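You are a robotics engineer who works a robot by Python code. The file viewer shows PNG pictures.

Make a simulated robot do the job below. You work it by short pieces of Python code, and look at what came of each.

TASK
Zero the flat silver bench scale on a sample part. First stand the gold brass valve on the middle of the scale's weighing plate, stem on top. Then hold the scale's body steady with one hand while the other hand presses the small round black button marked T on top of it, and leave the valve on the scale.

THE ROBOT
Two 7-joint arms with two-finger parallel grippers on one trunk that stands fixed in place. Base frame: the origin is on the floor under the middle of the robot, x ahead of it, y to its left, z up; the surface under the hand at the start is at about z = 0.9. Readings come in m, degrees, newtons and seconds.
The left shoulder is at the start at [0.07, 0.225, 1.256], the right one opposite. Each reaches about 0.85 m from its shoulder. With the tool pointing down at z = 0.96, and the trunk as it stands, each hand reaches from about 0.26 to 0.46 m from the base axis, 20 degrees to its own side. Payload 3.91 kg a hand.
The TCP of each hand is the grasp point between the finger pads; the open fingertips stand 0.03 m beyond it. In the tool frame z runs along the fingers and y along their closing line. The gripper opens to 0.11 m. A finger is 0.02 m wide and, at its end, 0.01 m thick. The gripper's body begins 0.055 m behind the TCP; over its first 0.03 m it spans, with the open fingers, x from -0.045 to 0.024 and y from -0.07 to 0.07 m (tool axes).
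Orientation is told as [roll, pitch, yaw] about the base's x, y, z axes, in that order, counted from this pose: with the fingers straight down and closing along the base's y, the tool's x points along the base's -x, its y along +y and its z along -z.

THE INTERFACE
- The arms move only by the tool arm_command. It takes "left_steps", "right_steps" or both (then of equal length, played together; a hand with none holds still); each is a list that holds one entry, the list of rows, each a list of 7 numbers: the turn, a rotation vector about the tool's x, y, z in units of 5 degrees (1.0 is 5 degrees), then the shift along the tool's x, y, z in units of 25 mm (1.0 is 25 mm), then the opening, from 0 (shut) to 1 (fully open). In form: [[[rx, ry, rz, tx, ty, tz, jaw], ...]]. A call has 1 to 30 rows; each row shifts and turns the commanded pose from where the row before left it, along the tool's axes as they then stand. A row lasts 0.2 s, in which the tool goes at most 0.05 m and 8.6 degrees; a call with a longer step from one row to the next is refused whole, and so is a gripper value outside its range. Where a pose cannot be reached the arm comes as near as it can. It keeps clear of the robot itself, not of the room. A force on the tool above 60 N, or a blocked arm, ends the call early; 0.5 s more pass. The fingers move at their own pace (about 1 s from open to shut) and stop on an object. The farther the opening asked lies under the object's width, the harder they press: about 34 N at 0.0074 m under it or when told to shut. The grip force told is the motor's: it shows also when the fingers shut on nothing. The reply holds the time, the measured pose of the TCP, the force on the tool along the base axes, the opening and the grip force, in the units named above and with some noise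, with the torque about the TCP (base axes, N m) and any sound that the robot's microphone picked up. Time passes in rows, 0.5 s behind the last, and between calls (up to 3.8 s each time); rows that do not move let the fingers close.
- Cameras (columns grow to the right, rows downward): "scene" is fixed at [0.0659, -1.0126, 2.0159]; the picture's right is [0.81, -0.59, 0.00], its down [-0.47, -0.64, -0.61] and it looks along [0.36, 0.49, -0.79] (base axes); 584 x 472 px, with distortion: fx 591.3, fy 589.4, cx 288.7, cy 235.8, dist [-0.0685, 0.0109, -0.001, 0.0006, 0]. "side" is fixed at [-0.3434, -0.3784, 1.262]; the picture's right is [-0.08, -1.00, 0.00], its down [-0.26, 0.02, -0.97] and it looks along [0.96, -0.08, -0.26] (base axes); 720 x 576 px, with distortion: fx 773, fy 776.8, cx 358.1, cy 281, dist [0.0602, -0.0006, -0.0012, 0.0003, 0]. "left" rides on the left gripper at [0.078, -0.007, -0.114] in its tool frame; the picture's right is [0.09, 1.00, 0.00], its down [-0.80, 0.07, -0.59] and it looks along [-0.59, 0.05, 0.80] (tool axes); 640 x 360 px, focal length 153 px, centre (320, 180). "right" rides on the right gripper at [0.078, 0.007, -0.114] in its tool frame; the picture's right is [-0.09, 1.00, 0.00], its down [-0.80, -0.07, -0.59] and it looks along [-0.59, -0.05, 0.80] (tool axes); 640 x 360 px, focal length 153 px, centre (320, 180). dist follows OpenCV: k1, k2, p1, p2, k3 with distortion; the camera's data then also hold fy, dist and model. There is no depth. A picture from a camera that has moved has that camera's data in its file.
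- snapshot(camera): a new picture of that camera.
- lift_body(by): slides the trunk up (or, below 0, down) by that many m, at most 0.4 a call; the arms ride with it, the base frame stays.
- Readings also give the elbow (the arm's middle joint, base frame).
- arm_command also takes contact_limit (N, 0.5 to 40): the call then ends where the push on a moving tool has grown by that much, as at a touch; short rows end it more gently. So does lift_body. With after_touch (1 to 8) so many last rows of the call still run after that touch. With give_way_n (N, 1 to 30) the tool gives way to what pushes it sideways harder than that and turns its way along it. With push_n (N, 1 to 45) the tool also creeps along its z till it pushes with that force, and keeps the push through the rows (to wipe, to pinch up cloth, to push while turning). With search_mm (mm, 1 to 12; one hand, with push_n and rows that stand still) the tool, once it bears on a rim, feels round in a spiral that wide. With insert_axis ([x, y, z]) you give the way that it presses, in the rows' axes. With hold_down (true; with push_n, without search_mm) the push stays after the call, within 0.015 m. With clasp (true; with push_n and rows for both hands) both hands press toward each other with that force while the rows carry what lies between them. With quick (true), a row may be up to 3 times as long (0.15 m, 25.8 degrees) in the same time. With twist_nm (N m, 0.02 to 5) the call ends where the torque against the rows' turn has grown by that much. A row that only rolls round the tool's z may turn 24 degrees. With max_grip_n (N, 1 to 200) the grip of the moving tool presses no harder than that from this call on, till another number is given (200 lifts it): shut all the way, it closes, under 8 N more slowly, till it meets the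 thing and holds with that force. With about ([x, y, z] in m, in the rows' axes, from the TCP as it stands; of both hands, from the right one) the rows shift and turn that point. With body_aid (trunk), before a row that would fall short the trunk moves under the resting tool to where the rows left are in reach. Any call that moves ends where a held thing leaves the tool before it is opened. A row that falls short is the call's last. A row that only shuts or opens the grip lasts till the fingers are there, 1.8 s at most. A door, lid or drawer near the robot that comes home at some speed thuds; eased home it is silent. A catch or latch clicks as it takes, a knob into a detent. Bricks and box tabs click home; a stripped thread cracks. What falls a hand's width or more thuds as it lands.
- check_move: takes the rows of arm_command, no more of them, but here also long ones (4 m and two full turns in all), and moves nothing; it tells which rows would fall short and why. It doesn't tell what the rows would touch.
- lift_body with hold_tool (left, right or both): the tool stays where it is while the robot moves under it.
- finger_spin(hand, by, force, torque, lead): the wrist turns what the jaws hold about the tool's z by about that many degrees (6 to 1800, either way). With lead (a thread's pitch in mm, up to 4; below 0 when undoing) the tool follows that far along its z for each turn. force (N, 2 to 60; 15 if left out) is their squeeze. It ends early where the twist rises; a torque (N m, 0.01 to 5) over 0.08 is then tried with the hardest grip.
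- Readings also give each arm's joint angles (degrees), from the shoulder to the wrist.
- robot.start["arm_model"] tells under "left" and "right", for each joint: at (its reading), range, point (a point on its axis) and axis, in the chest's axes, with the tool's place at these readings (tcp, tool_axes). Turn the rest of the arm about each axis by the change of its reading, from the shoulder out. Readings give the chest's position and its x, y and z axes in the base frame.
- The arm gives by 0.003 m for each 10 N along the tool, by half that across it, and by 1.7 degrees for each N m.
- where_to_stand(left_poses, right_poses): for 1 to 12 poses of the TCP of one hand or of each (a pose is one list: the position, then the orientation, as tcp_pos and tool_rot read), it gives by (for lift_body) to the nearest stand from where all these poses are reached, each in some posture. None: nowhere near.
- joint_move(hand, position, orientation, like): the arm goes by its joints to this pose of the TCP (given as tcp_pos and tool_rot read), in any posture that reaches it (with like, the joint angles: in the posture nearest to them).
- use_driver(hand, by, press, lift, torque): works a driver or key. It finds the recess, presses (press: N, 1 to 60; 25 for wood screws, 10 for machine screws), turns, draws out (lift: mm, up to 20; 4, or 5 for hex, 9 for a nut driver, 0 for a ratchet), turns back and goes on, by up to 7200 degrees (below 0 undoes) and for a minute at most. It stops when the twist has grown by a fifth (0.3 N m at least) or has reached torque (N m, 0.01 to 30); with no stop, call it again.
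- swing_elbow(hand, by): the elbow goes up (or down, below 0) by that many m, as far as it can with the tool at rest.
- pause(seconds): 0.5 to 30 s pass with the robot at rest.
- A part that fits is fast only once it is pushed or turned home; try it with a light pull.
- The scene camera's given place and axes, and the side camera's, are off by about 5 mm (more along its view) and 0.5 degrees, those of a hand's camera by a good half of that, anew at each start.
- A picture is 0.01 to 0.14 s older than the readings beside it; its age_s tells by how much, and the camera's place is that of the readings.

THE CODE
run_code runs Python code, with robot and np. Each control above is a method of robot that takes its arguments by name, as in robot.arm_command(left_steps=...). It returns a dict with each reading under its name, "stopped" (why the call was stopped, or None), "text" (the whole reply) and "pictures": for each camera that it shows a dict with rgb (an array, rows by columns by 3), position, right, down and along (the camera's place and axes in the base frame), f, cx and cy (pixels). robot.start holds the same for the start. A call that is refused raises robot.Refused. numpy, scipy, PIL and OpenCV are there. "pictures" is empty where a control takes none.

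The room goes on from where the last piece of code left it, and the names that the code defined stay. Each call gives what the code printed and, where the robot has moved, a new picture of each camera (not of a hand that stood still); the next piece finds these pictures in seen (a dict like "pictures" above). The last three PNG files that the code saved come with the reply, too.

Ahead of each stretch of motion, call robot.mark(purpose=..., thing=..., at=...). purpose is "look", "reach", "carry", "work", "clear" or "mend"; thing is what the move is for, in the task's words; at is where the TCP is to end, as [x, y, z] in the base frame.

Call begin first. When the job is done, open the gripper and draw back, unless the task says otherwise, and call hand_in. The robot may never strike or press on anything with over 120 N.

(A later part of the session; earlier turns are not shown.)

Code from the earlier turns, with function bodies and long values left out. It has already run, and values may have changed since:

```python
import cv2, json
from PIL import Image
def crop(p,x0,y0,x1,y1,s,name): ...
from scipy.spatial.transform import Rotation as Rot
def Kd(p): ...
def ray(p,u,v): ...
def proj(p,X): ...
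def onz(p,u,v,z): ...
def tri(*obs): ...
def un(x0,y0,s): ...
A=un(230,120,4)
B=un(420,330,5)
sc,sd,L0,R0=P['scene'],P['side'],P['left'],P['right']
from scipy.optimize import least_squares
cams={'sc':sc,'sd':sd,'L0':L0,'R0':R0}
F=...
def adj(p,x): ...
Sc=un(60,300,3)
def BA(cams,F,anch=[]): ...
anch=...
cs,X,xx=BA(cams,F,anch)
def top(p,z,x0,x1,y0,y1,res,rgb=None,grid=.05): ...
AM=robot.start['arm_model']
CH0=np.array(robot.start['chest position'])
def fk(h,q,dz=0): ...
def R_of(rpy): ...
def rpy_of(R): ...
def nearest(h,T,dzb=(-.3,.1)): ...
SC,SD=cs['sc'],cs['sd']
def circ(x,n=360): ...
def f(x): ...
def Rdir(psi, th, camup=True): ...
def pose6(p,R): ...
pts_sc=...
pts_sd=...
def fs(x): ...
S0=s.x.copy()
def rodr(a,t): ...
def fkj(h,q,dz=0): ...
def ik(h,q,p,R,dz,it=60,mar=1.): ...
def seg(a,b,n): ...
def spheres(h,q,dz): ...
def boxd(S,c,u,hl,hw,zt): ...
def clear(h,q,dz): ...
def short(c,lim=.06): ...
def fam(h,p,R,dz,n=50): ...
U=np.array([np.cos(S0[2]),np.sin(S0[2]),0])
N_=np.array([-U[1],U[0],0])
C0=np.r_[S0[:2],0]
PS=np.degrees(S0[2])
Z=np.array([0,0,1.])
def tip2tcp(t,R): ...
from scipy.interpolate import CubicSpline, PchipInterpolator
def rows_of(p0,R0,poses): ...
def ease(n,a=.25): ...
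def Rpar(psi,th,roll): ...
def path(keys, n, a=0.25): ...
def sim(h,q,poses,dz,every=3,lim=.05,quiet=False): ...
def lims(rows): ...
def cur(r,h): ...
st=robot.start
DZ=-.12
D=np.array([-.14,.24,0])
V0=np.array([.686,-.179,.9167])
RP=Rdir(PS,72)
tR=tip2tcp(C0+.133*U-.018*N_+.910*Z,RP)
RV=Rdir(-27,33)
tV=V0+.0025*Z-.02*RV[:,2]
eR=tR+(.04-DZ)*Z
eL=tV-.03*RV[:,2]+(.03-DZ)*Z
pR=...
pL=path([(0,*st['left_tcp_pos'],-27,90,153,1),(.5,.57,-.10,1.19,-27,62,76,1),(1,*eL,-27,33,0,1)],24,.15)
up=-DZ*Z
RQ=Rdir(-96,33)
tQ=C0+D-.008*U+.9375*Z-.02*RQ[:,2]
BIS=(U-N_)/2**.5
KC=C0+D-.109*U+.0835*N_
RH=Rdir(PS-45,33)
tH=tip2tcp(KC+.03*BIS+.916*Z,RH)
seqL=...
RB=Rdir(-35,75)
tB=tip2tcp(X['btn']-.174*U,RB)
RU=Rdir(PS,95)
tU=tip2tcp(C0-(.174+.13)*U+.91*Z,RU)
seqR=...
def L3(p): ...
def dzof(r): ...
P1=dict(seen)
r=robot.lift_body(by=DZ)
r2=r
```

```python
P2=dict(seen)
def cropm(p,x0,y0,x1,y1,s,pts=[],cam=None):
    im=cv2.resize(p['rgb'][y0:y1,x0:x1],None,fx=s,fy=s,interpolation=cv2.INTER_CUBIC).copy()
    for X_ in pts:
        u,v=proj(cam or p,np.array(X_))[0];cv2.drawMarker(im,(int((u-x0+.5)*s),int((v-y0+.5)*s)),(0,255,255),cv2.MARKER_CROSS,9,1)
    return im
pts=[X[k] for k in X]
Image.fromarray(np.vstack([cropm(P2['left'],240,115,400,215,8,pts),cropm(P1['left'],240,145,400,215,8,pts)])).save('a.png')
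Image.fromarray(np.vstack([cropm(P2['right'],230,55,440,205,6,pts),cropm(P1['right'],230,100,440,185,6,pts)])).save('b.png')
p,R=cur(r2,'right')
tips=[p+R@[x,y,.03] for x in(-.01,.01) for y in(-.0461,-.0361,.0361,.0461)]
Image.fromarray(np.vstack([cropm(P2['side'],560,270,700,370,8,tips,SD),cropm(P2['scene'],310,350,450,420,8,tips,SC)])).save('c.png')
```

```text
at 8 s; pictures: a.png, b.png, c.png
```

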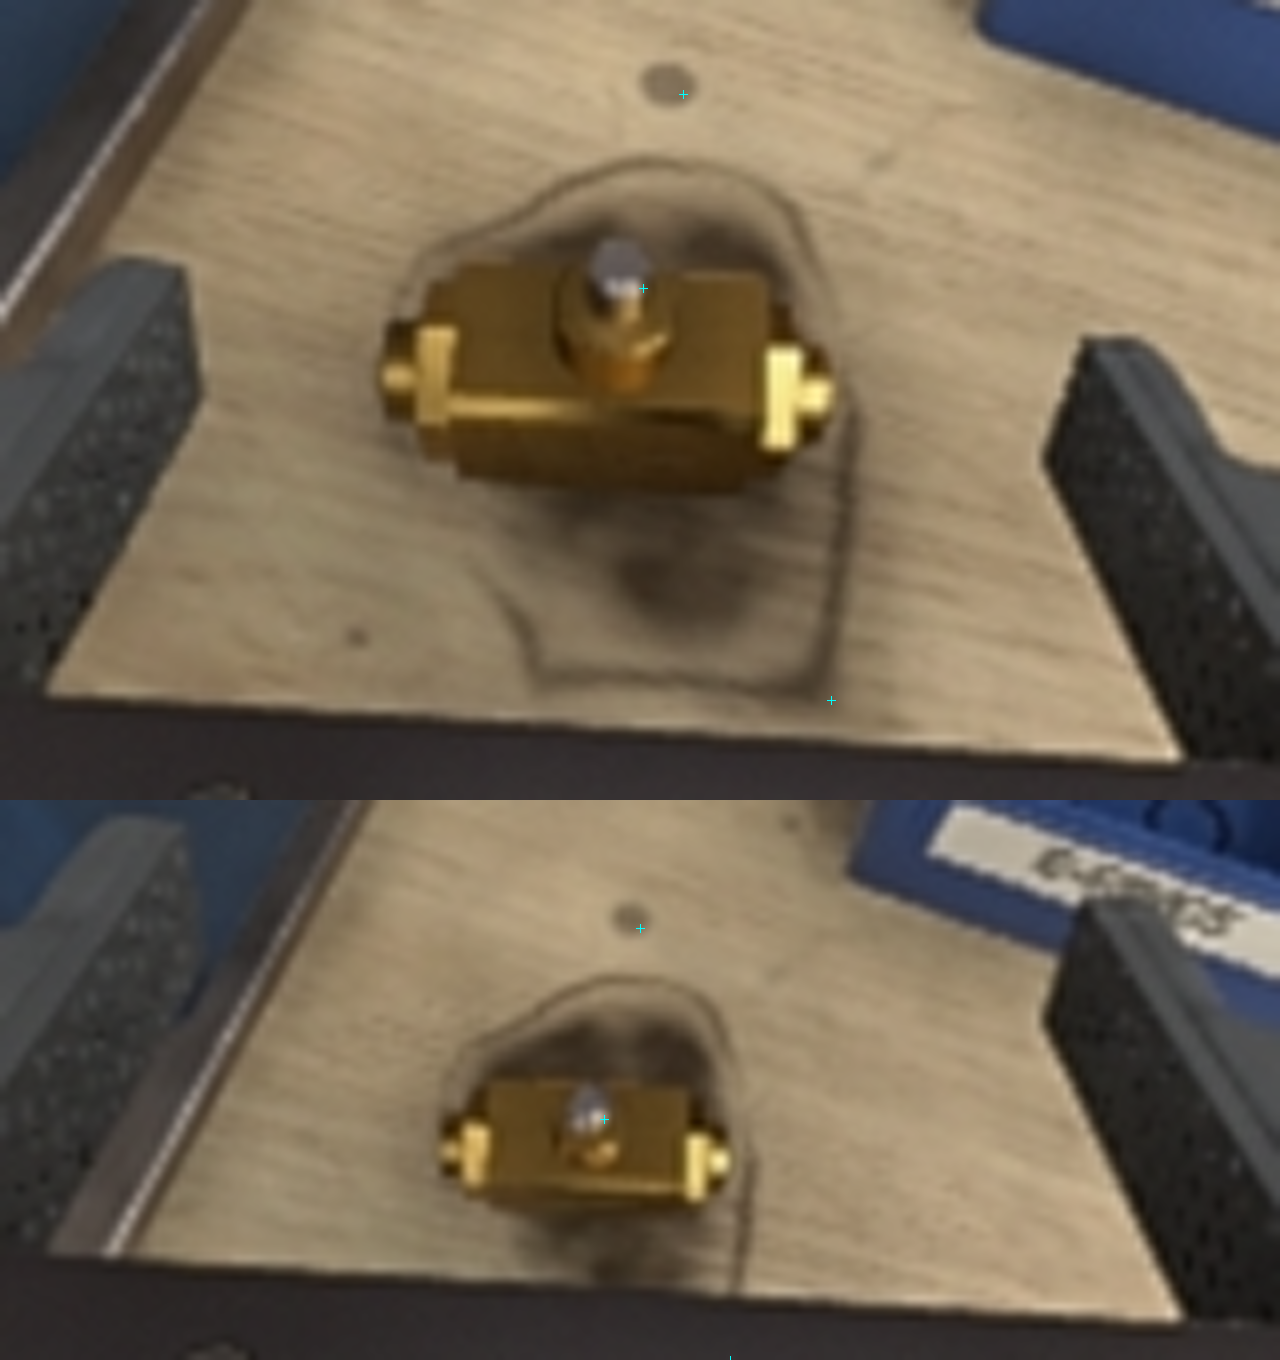

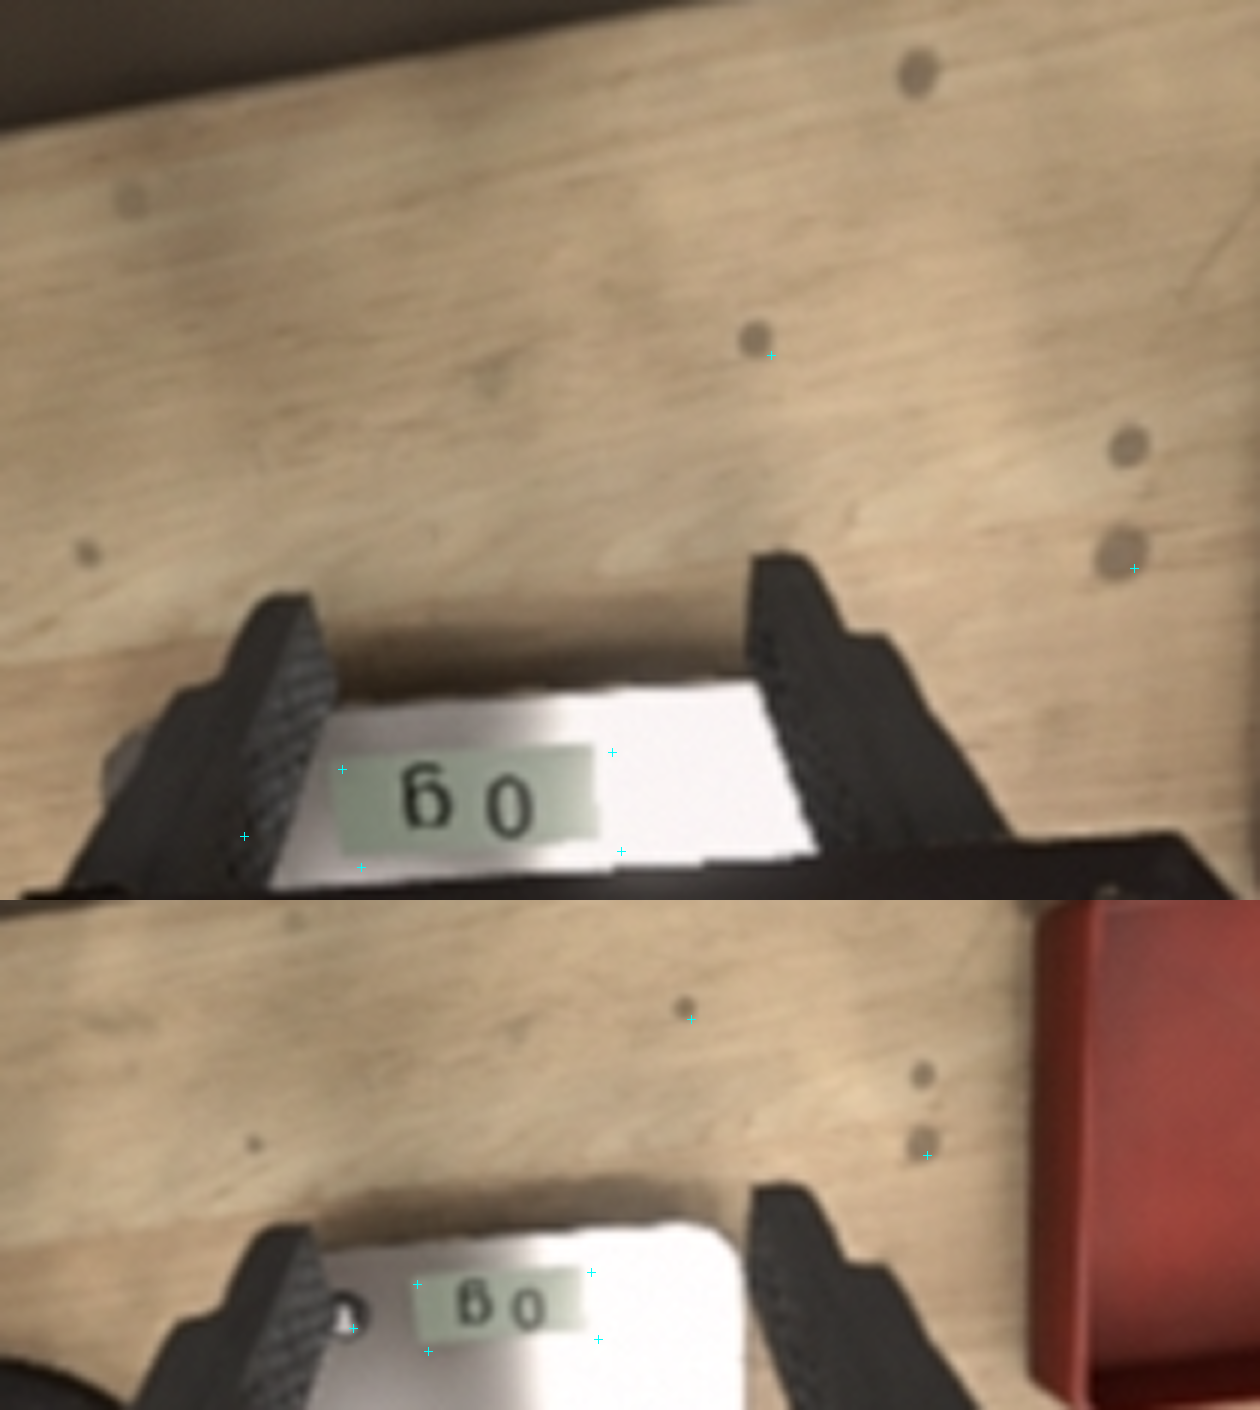

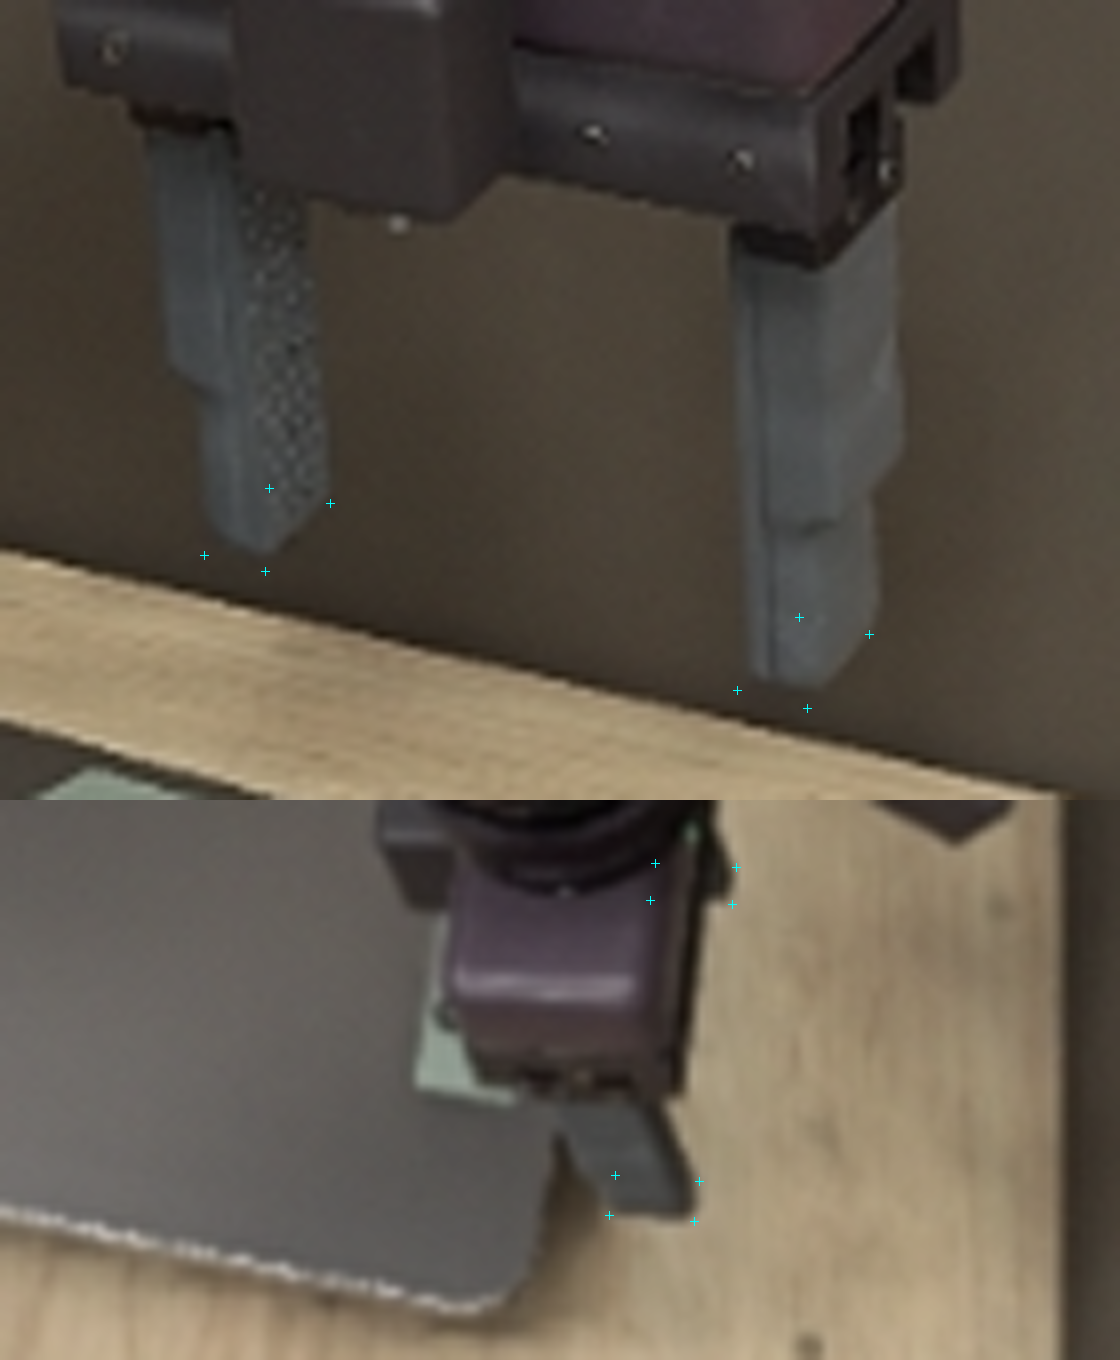

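```python
a2=un(240,115,8);a1=lambda u,v:un(240,145,8)(u,v-800);b2=un(230,55,6);b1=lambda u,v:un(230,100,6)(u,v-900);c2=un(560,270,8);c3=lambda u,v:un(310,350,8)(u,v-800)
cams.update(L1=P1['left'],L2=P2['left'],R1=P1['right'],R2=P2['right'])
F['k4'].update(L2=a2(667,84),L1=a1(630,920));F['k5'].update(L2=a2(820,692));F['stem'].update(L2=a2(622,259),L1=a1(590,1103));F['stem'].pop('sc')
F['k2'].update(R2=b2(756,340),R1=b1(684,1008));F['k6'].update(R2=b2(1122,553),R1=b1(923,1143))
F['k7']=dict(sc=A(691,904),R2=b2(88,553),R1=b1(254,1144));F['k8']=dict(sc=Sc(1118,416),R2=b2(917,73))
F['d1'].update(R2=b2(345,857),R1=b1(422,1345));F['d2'].update(R2=b2(326,758),R1=b1(411,1276));F['d3'].update(R2=b2(593,743),R1=b1(582,1265));F['d4'].update(R2=b2(600,840),R1=b1(588,1331))
def adjc(p,x):
    M=np.stack([p['right'],p['down'],p['along']],1);return adj(p,np.r_[M@x[:3],M@x[3:]])
grp=lambda c:{'sc':0,'sd':1}.get(c,2 if c[0]=='L' else 3)
pl,Rl=cur(r2,'left');pr,Rr=cur(r2,'right')
anch2=anch+[('L2',pl+Rl@v,a2(*uv),1.2) for v,uv in[([.01,-.055,.03],(186,264)),([-.01,-.055,.03],(204,392)),([.01,.055,.03],(1083,337)),([-.01,.055,.03],(1042,460))]]\
 +[('R2',pr+Rr@v,b2(*uv),1.2) for v,uv in[([.01,-.0361,.03],(311,594)),([-.01,-.0361,.03],(339,695)),([.01,.0361,.03],(752,555)),([-.01,.0361,.03],(745,655))]]\
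 +[('sd',pr+Rr@v,c2(*uv),1.) for v,uv in[([-.01,-.0361,.03],(266,558)),([.01,-.0361,.03],(331,490)),([-.01,.0461,.03],(820,692)),([.01,.0461,.03],(880,620))]]\
 +[('sc',pr+Rr@v,c3(*uv),.8) for v,uv in[([-.01,.0461,.03],(612,1212)),([.01,.0461,.03],(693,1219))]]
def BA2(cams,F,anch):
    fn=list(F);X0=np.array([tri(*[(cams[c],*uv) for c,uv in F[f].items()])[0] for f in fn])
    def res(x):
        cs={c:adjc(cams[c],x[6*grp(c):6*grp(c)+6]) for c in cams};X=x[24:-1].reshape(-1,3);r=[]
        for i in range(4):
            s=1 if i<2 else .55;r+=list(x[6*i:6*i+3]/(.004*s))+list(x[6*i+3:6*i+6]/(np.radians(.35)*s))
        for j,f in enumerate(fn):
            for c,uv in F[f].items():r+=list((proj(cs[c],X[j])[0]-uv)/(1.5 if f.startswith('sock') else .5))
            if f[0]=='k':r.append((X[j,2]-x[-1])/.0003)
        for c,Xa,uv,sg in anch:r+=list((proj(cs[c],np.array(Xa))[0]-uv)/sg)
        return np.array(r)
    s=least_squares(res,np.r_[np.zeros(24),X0.ravel(),.9],x_scale=.001);x=s.x;print('cost',s.cost,'zt',x[-1]);print(x[:24].reshape(4,6)*[1e3,1e3,1e3,57.3,57.3,57.3])
    return x[:24].reshape(4,6),dict(zip(fn,x[24:-1].reshape(-1,3))),x[-1]
CX,X,ZT=BA2(cams,F,anch2)
for k in X:print(k,X[k])
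def cal(name,p):return adjc(p,CX[['scene','side','left','right'].index(name)])
SC,SD=cal('scene',sc),cal('side',sd);L2=cal('left',P2['left'])
b0,b1_=onz(L2,*a2(460,478),ZT),onz(L2,*a2(752,492),ZT);print('bottom edge',b0,b1_,np.degrees(np.arctan2(*(b0-b1_)[1::-1])),np.linalg.norm(b0-b1_))
t0,t1=onz(L2,*a2(458,262),ZT+.03),onz(L2,*a2(768,274),ZT+.03);print('top far edge',t0,t1,np.degrees(np.arctan2(*(t0-t1)[1::-1])))
e0,e1_=onz(L2,*a2(383,370),ZT+.015),onz(L2,*a2(832,392),ZT+.015);print('ports',e0,e1_,(e0+e1_)/2,np.linalg.norm(e0-e1_),np.degrees(np.arctan2(*(e0-e1_)[1::-1])))
print(tri((SC,*A(254,243)),(SD,*un(115,295,14)(843,575)),(L2,*a2(830,392))))
ZP=np.mean([X[k][2] for k in('d1','d2','d3','d4')])
E={k:np.array([onz(SC,*A(*p),ZP)[:2] for p in pts_sc[k]]+[onz(SD,*B(*p),ZP)[:2] for p in pts_sd[k]]) for k in pts_sc}
s=least_squares(fs,S0);print(ZP,s.x,np.degrees(s.x[2]));S0=s.x.copy()
R2=cal('right',P2['right']);f0,f1=onz(R2,*b2(345,706),ZP),onz(R2,*b2(750,680),ZP);print((f0-C0)@U,(f1-C0)@U)
```

```text
cost 29.155505603337673 zt 0.8999825687000426
[[-0.1129  1.7348  1.6155 -0.4656  0.168   0.2256]
 [ 0.5195 -0.0157  1.936  -0.029   0.0567 -0.0009]
 [ 0.2922  0.3735  4.6083  0.0161  0.2727  0.2358]
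 [ 2.5274  0.8346  2.962   0.0344 -0.0909  0.1771]]
k1 [ 0.5764 -0.2663  0.9   ]
k2 [ 0.4919 -0.8318  0.9   ]
k3 [ 0.2968 -0.5566  0.9   ]
k4 [ 0.7524 -0.2225  0.8999]
k5 [ 0.6275 -0.1915  0.9001]
d1 [ 0.4986 -0.6888  0.9177]
d2 [ 0.5152 -0.7069  0.9179]
d3 [ 0.4695 -0.7462  0.9187]
d4 [ 0.4533 -0.7284  0.9176]
btn [ 0.5247 -0.6808  0.9207]
stem [ 0.6886 -0.1792  0.9514]
stem2 [ 0.5273 -0.0644  0.9521]
pc [ 0.6501 -0.0016  0.9129]
screw [ 0.6693 -0.0028  0.9165]
sock1 [ 0.8057 -0.5927  1.1007]
sock2 [ 0.7497 -0.6519  1.1009]
k6 [ 0.3982 -0.8466  0.9   ]
k7 [ 0.5854 -0.7085  0.9   ]
k8 [ 0.4976 -0.8856  0.9   ]
bottom edge [ 0.6876 -0.1504  0.9   ] [ 0.6646 -0.1973  0.9   ] 63.79176768595595 0.05218847865663973
top far edge [ 0.7104 -0.1614  0.93  ] [ 0.6892 -0.2073  0.93  ] 65.15137694097108
ports [ 0.7048 -0.1446  0.915 ] [ 0.6713 -0.2136  0.915 ] [ 0.688  -0.1791  0.915 ] 0.07675450082003361 64.06967974102606
(array([ 0.6712, -0.2124,  0.9159]), [np.float64(0.0004), np.float64(0.0006), np.float64(0.0004)])
0.9179677543416644 [ 0.4261 -0.6524 -0.8525  0.1087  0.0836] -48.84501053405234
0.11249400278537905 0.11109682423227896
at 8 s; pictures: none, as the robot has not moved
```

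```python
U=np.array([np.cos(S0[2]),np.sin(S0[2]),0]);N_=np.array([-U[1],U[0],0]);C0=np.r_[S0[:2],0];PS=np.degrees(S0[2])
def par(R):
    z=R[:,2];psi=np.degrees(np.arctan2(z[1],z[0]));th=np.degrees(np.arcsin(-z[2]))
    return psi,th,np.degrees(Rot.from_matrix(Rdir(psi,th).T@R).as_rotvec()[2])
def key(s,r,h,j):
    p,R=cur(r,h);return (s,*p,*par(R),j)
def show(r):
    print(r['stopped'],'t',r['clock'])
    for h in('left','right'):print(h,r[h+'_tcp_pos'],r[h+'_tool_rot'],'F',r[h+'_contact_force'],'T',r[h+'_wrist_torque'],'gap',r[h+'_finger_gap'],r[h+'_finger_force'],'\n   q',r[h+'_joint angles'],short(clear(h,r[h+'_joint angles'],dzof(r)),.05))
    print([l for l in r['text'].split('\n') if not l.startswith(('left_','right_','clock','chest','trunk','left joints','right joints'))])
V0=np.array([.688,-.179,.915]);RV=Rdir(-25.7,33);tV=V0+.0025*Z-.019*RV[:,2]
RP=Rdir(PS,72);tR=tip2tcp(C0+.129*U-.018*N_+.9085*Z,RP)
pL=path([key(0,r2,'left',1),(.6,*(tV-.008*RV[:,2]+.012*Z),-25.7,33,0,1),(1,*tV,-25.7,33,0,1)],7,.3)
pR=path([key(0,r2,'right',.64),(1,*tR,PS,72,0,.64)],7,.3)
robot.mark(purpose='reach',thing='gold brass valve (left hand) and flat silver bench scale (right hand)',at=L3(tV))
r=robot.arm_command(left_steps=[rows_of(*cur(r2,'left'),pL)],right_steps=[rows_of(*cur(r2,'right'),pR)]);show(r);print(tV,tR)
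if not r['stopped'] and np.linalg.norm(r['right_contact_force'])<5 and np.linalg.norm(r['left_contact_force'])<5:
    robot.mark(purpose='work',thing='flat silver bench scale: slide it into reach of both hands',at=L3(tR-.007*U+D))
    pR=path([key(0,r,'right',.64),(1,*(tR-.025*U),PS,72,0,.64)],5,.01)
    r=robot.arm_command(right_steps=[rows_of(*cur(r,'right'),pR)],contact_limit=15);show(r)
r3=r
```

```text
None t 9.8
left [0.6761, -0.1698, 0.9268] [-0.2, 57.1, 154.5] F [0.2, 0.6, 1.2] T [0.0, 0.0, 0.0] gap 0.1099 0.0 
   q [99.7, -5.6, -116.1, 65.7, -30.2, -23.6, -44.2] {'table': (0.022, 'body'), 'valve2': (0.019, 'j6')}
right [0.4923, -0.7551, 0.9354] [0.0, 18.1, 131.3] F [-0.6, 0.2, -0.2] T [-0.01, 0.0, 0.02] gap 0.0722 0.0 
   q [-49.5, 129.3, -12.7, 48.6, -25.3, 45.0, -25.1] {}
[]
[ 0.6736 -0.1721  0.9278] [ 0.4914 -0.7544  0.937 ]
None t 11.4
left [0.6759, -0.1699, 0.9268] [0.0, 57.1, 154.5] F [0.6, 0.1, -0.3] T [0.0, -0.03, 0.03] gap 0.1099 0.1 
   q [99.8, -5.6, -116.1, 65.8, -30.2, -23.7, -44.1] {'table': (0.023, 'body'), 'valve2': (0.02, 'j6')}
right [0.4753, -0.7363, 0.9385] [-0.1, 18.5, 131.0] F [2.3, -2.3, 2.9] T [-0.03, -0.05, -0.04] gap 0.0722 0.3 
   q [-39.0, 129.2, -16.8, 59.4, -28.5, 38.9, -26.5] {}
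[]
at 11 s; pictures: scene, right, left, side
```

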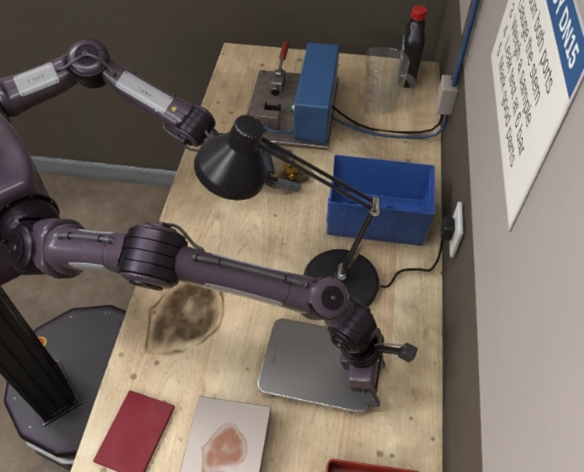

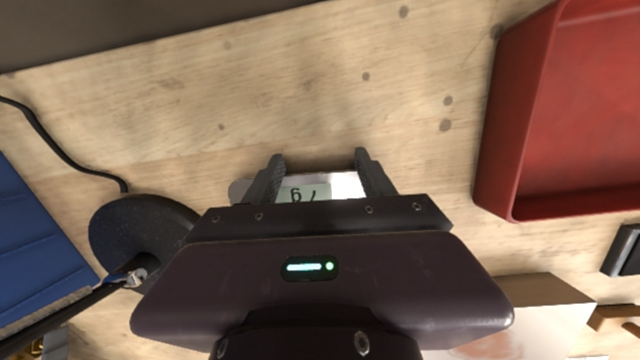

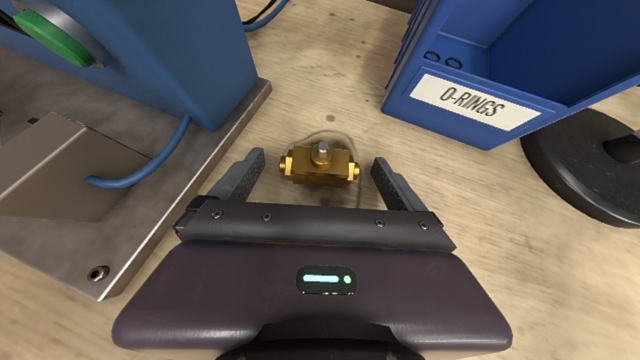

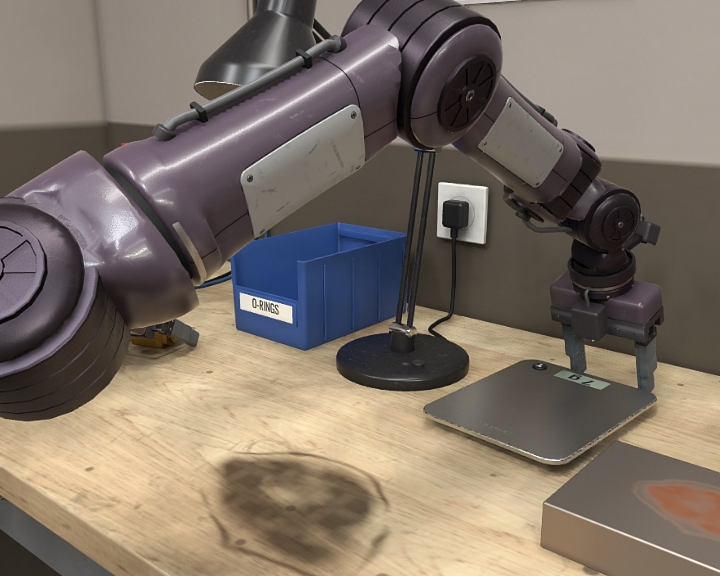

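```python
P3=dict(seen)
ims=[cropm(P3['side'],500,345,670,415,6)]
for i in range(3):
    q=robot.snapshot(camera='side');ims.append(cropm(q['pictures']['side'],500,345,670,415,6));print(q['text'][:300])
Image.fromarray(np.vstack(ims)).save('a.png')
L=cal('left',P3['left']);p,R=cur(r3,'left')
Image.fromarray(cropm(P3['left'],240,115,400,215,8,[V0+s*.0375*RV[:,1] for s in(-1,1)]+[X['stem']],L)).save('b.png')
print('valve in tool',R.T@(V0-p))
```

```text
taken
taken
taken
valve in tool [-0.0018  0.003   0.0189]
at 11 s; pictures: a.png, b.png
```

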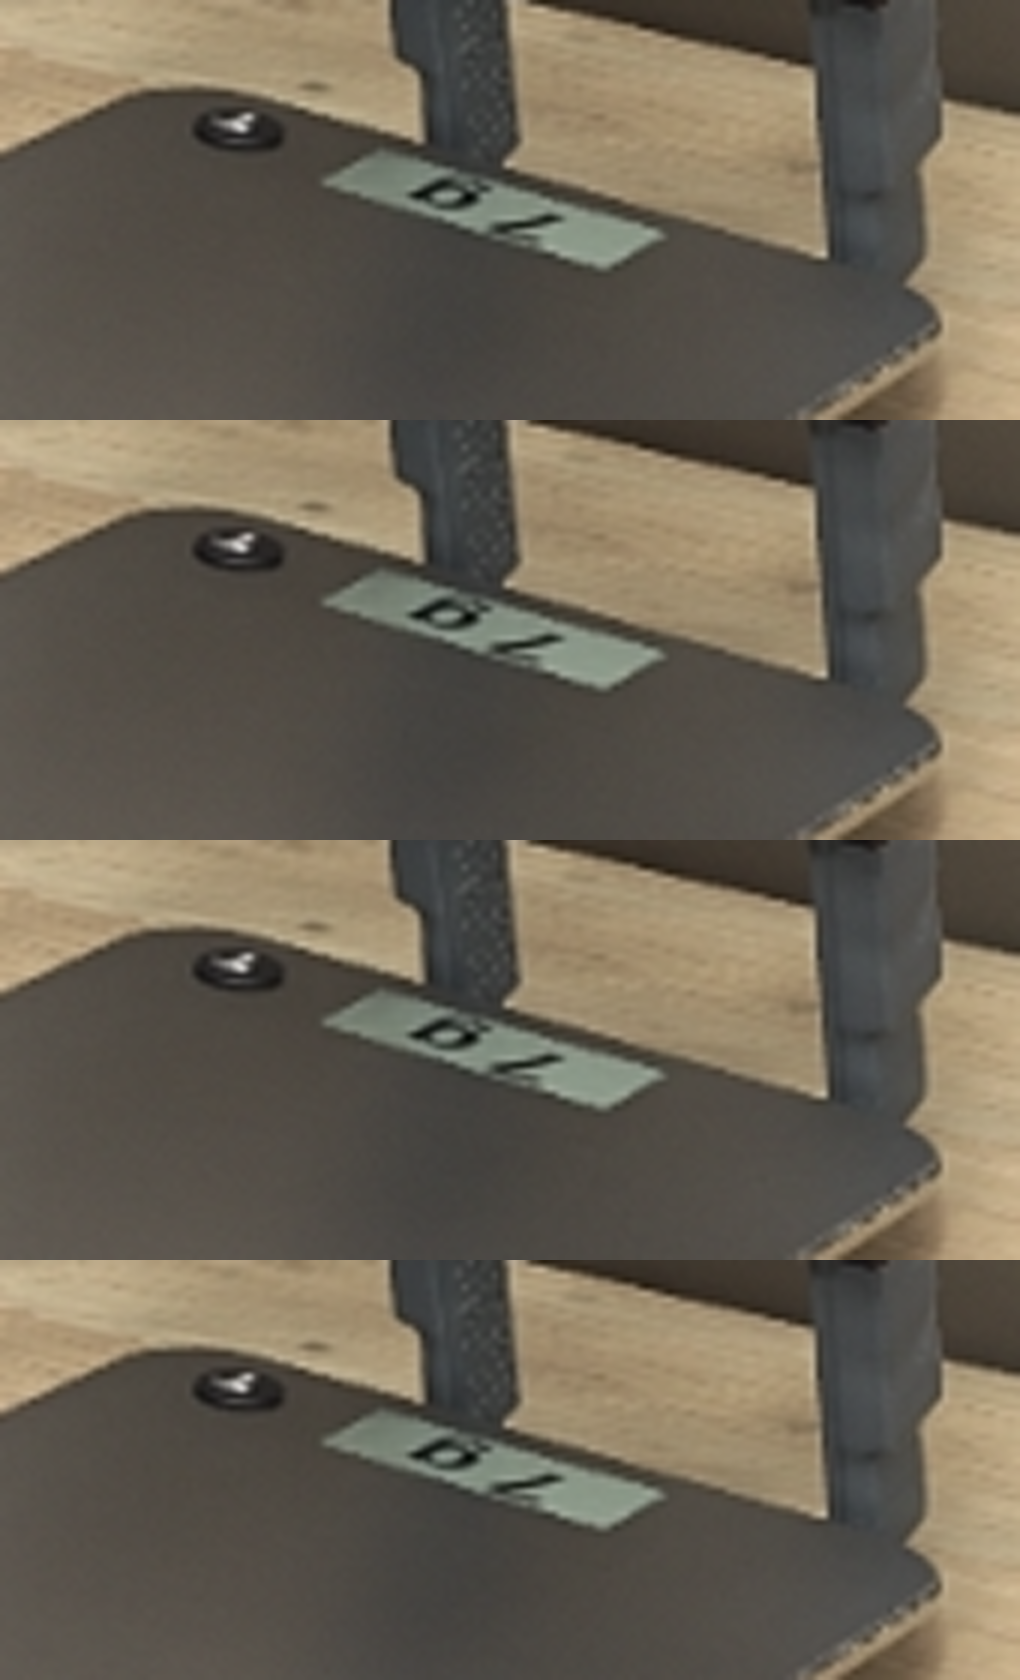

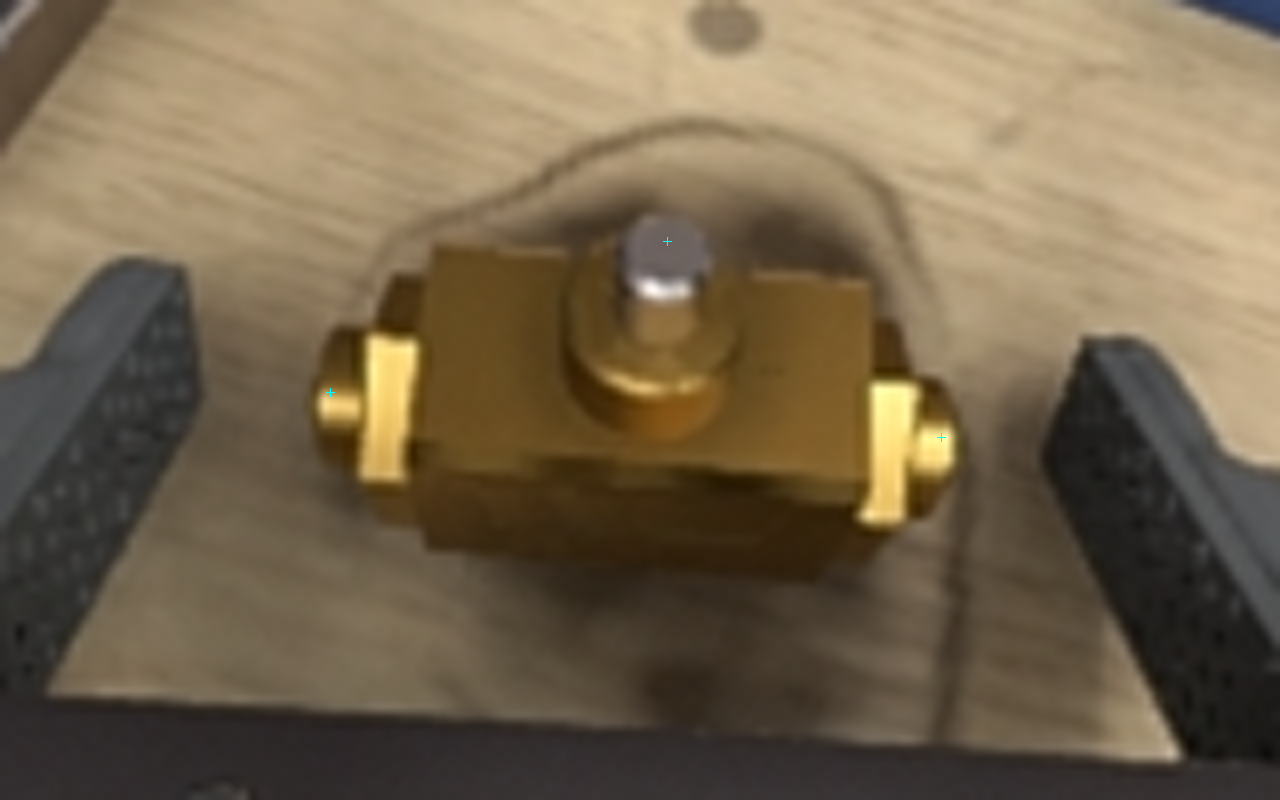

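```python
def gam(p,g=.6):
    q=dict(p);q['rgb']=(255*(p['rgb']/255.)**g).astype(np.uint8);return q
Image.fromarray(np.hstack([cropm(gam(P2['left']),575,115,640,260,8),cropm(gam(P1['left']),495,145,615,290,8)])).save('a.png')
r=robot.pause(seconds=1.0);show(r);r3=r
Image.fromarray(cropm(robot.snapshot(camera='side')['pictures']['side'],410,345,670,480,5)).save('b.png')
```

```text
None t 12.4
left [0.6756, -0.1701, 0.9266] [0.1, 57.1, 154.4] F [0.5, 0.7, 0.3] T [-0.02, 0.04, 0.03] gap 0.1099 0.0 
   q [99.7, -5.6, -116.1, 65.8, -30.2, -23.7, -44.1] {'table': (0.022, 'body'), 'valve2': (0.019, 'j6')}
right [0.4753, -0.7363, 0.9385] [-0.1, 18.5, 131.0] F [3.8, -2.5, 2.3] T [-0.05, -0.04, -0.05] gap 0.0722 0.1 
   q [-39.1, 129.2, -16.8, 59.4, -28.5, 39.0, -26.5] {}
[]
at 12 s; pictures: scene, side, a.png, b.png
```

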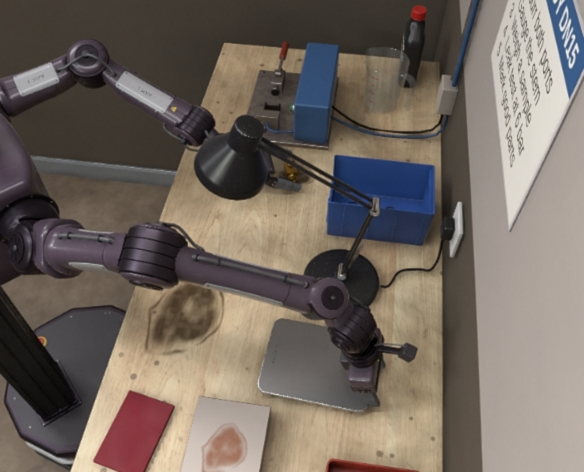

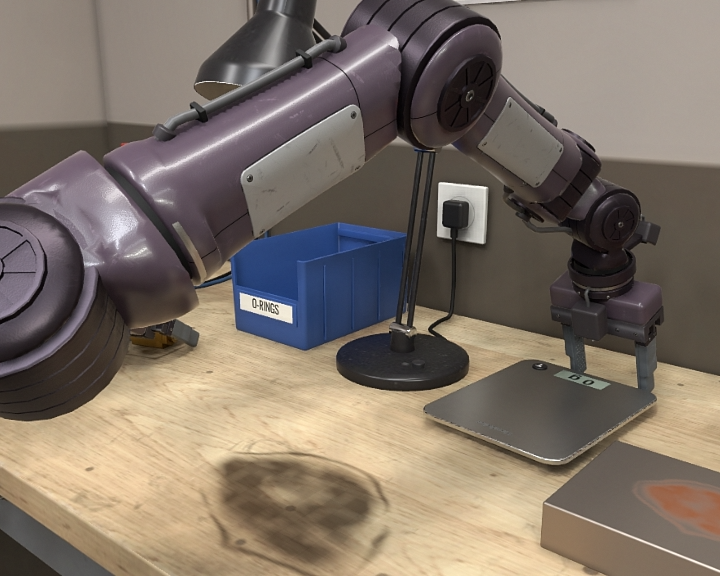

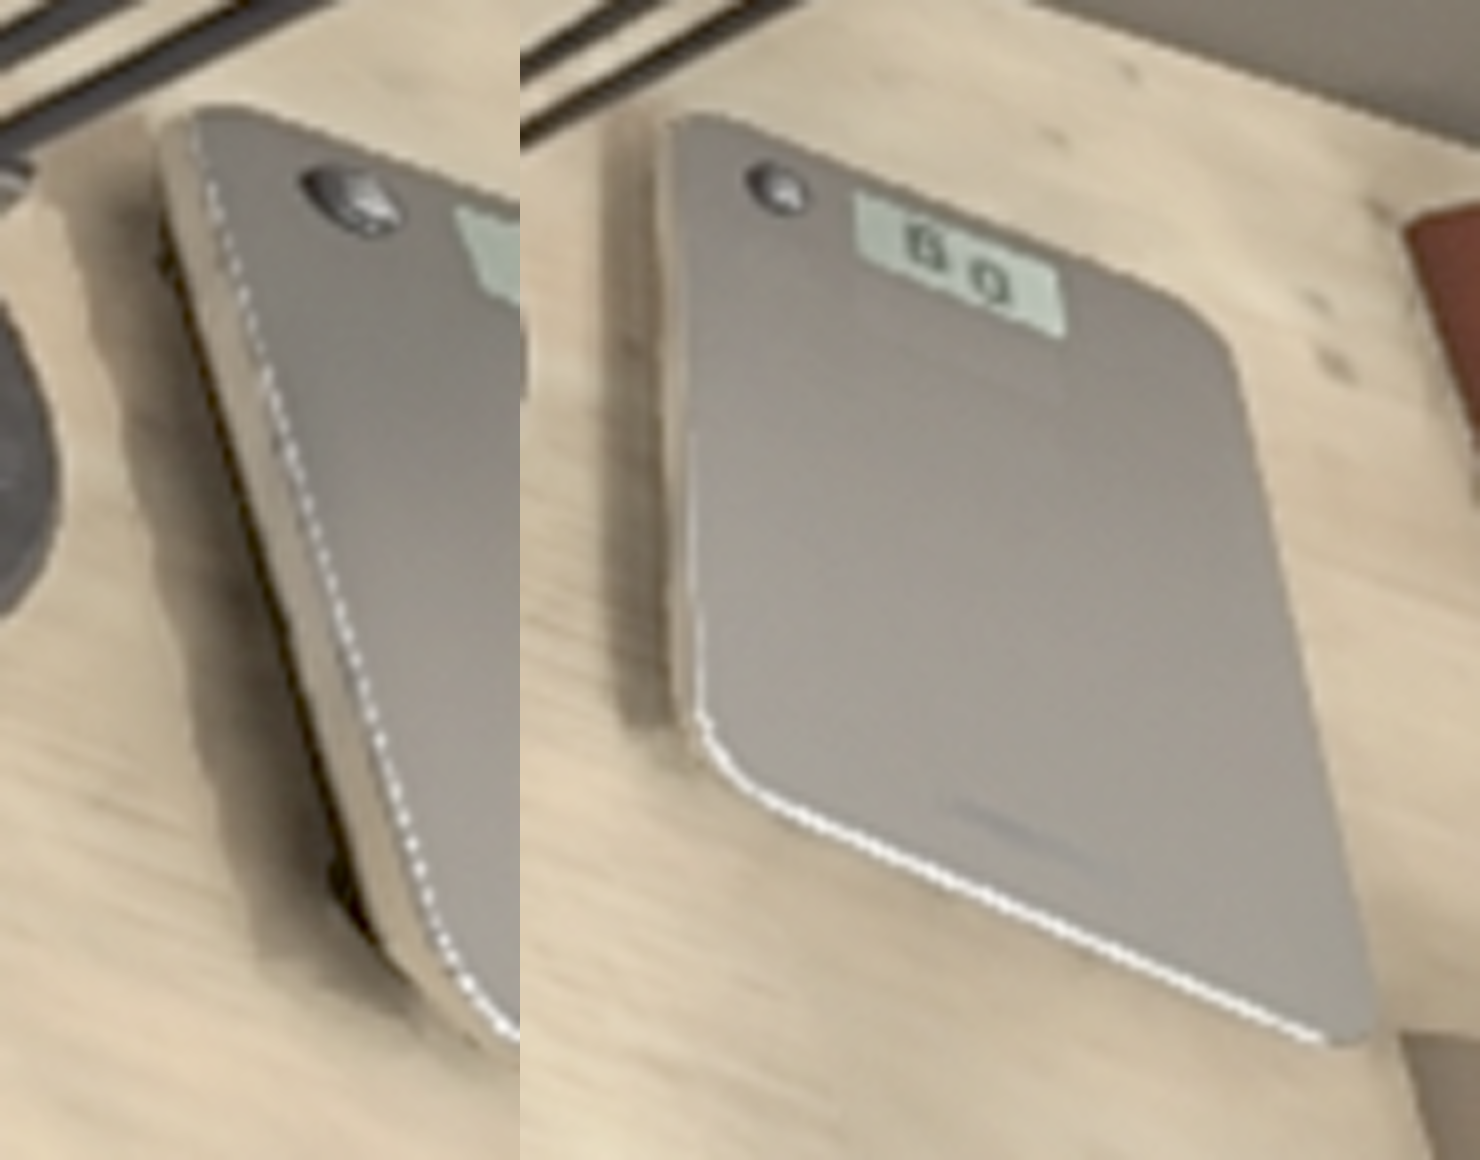

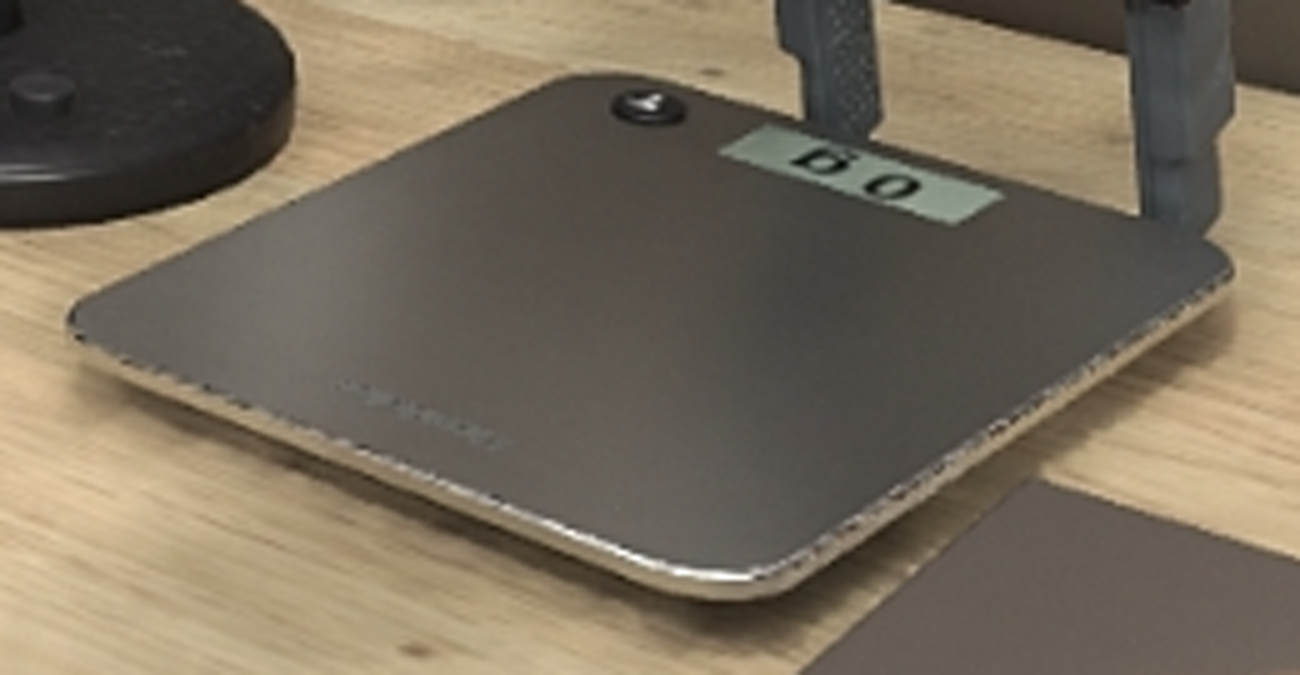

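```python
p0,_=cur(r3,'right');p0[2]=.9378
ks=[key(0,r3,'right',.64)]+[(a/.253,*(p0-a*U+b*N_),PS,72,0,.64) for a,b in[(.05,0.001),(.10,.011),(.18,.033),(.253,.0525)]]
pR=path(ks,20,.2)
sim('right',r3['right_joint angles'],pR,DZ,every=5)
pl,Rl=cur(r3,'left')
rowsL=[[0,0,0,0,.002/.025,0,0]]+[[0,0,0,0,0,0,0]]*19
rowsR=rows_of(*cur(r3,'right'),pR);print(lims(rowsR))
ck=robot.check_move(left_steps=[rowsL],right_steps=[rowsR])['text'];print(ck)
if ck=='every row is in reach':
    robot.mark(purpose='work',thing='flat silver bench scale: slide it into reach of both hands (left hand grips the gold brass valve)',at=L3(pR[-1][0]))
    r=robot.arm_command(left_steps=[rowsL],right_steps=[rowsR]);show(r);r4=r
```

```text
4 [ 0.442 -0.697  0.938] [-26. 130. -23.  75. -32.  31. -27.] [ 0.17 -0.46  1.29]  {}
   9 [ 0.405 -0.629  0.938] [ -9. 133. -30.  96. -35.  22. -23.] [ 0.12 -0.45  1.33]  {}
   14 [ 0.372 -0.559  0.938] [  1. 137. -33. 113. -37.  15. -16.] [ 0.08 -0.44  1.35]  {}
   19 [ 0.348 -0.511  0.938] [  6. 140. -34. 124. -38.  11. -11.] [ 0.06 -0.43  1.36]  {}
right worst {}
(np.float64(0.16), np.float64(0.0156))
every row is in reach
None t 16.7
left [0.6731, -0.173, 0.9267] [-0.2, 57.1, 154.3] F [1.8, -0.6, 1.3] T [-0.01, -0.03, 0.02] gap 0.0737 33.6 
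   q [99.7, -6.1, -115.8, 65.3, -30.8, -23.6, -44.1] {'table': (0.023, 'body'), 'valve2': (0.021, 'j6')}
right [0.349, -0.5119, 0.9377] [0.1, 18.1, 131.3] F [1.5, -2.7, 1.7] T [0.17, 0.1, 0.03] gap 0.0722 0.2 
   q [13.3, 133.7, -33.2, 124.9, -47.9, 8.5, -14.1] {}
[]
at 17 s; pictures: scene, right, left, side
```

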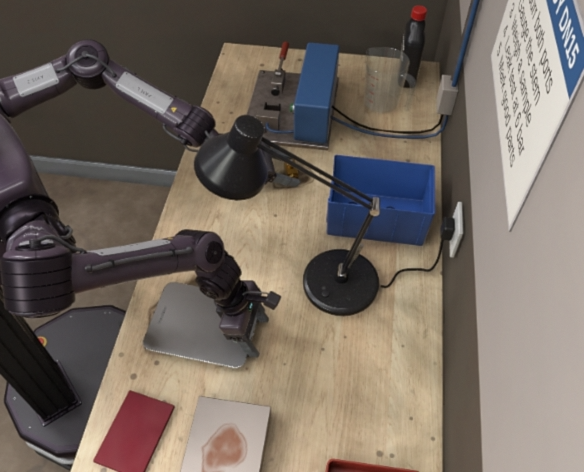

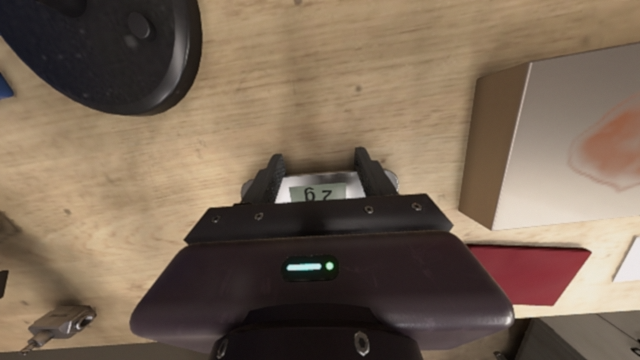

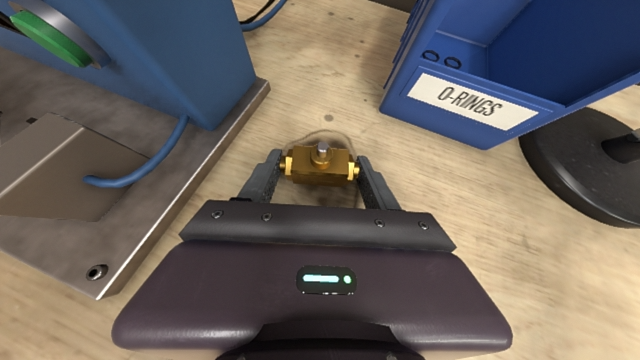

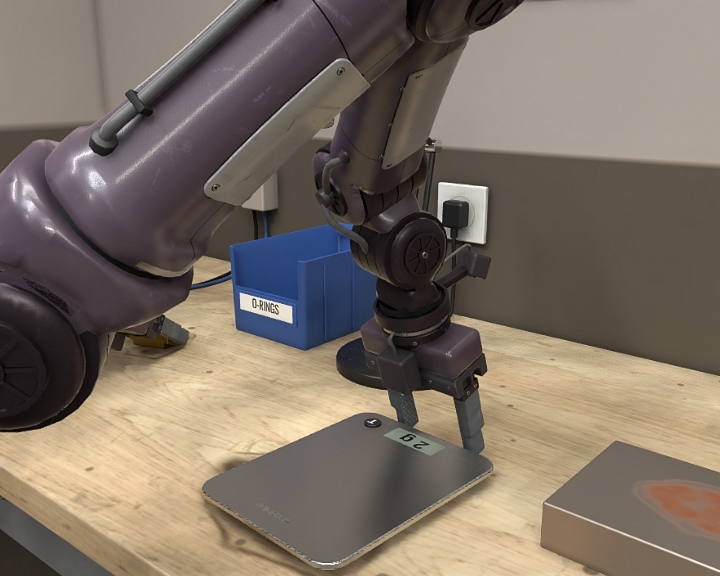

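```python
P4=dict(seen)
def outline(c,psi,z=None,n=8,hl=.1095,hw=.0836,rr=.02):
    u=np.array([np.cos(psi),np.sin(psi)]);nn=np.array([-u[1],u[0]]);o=[]
    for k,(a,b) in enumerate([(1,1),(-1,1),(-1,-1),(1,-1)]):
        for t in np.linspace(k*np.pi/2,(k+1)*np.pi/2,n):o.append(np.r_[c[:2]+u*(a*(hl-rr)+rr*np.cos(t))+nn*(b*(hw-rr)+rr*np.sin(t)),ZP if z is None else z])
    return np.array(o)
LOC={k:np.array([(X[k]-C0)@U,(X[k]-C0)@N_,X[k][2]]) for k in('d1','d2','d3','d4','btn')};print(LOC)
def w_of(S,l):
    u=np.array([np.cos(S[2]),np.sin(S[2])]);return np.r_[S[:2]+u*l[0]+np.array([-u[1],u[0]])*l[1],l[2]]
Image.fromarray(cropm(P4['side'],190,395,510,576,4)).save('a.png')
Image.fromarray(cropm(P4['scene'],130,265,290,380,7)).save('b.png')
```

```text
{'d1': array([0.075 , 0.0306, 0.9177]), 'd2': array([0.0996, 0.0312, 0.9179]), 'd3': array([ 0.0992, -0.0291,  0.9187]), 'd4': array([ 0.075 , -0.0295,  0.9176]), 'btn': array([0.0862, 0.0556, 0.9207])}
at 17 s; pictures: a.png, b.png
```

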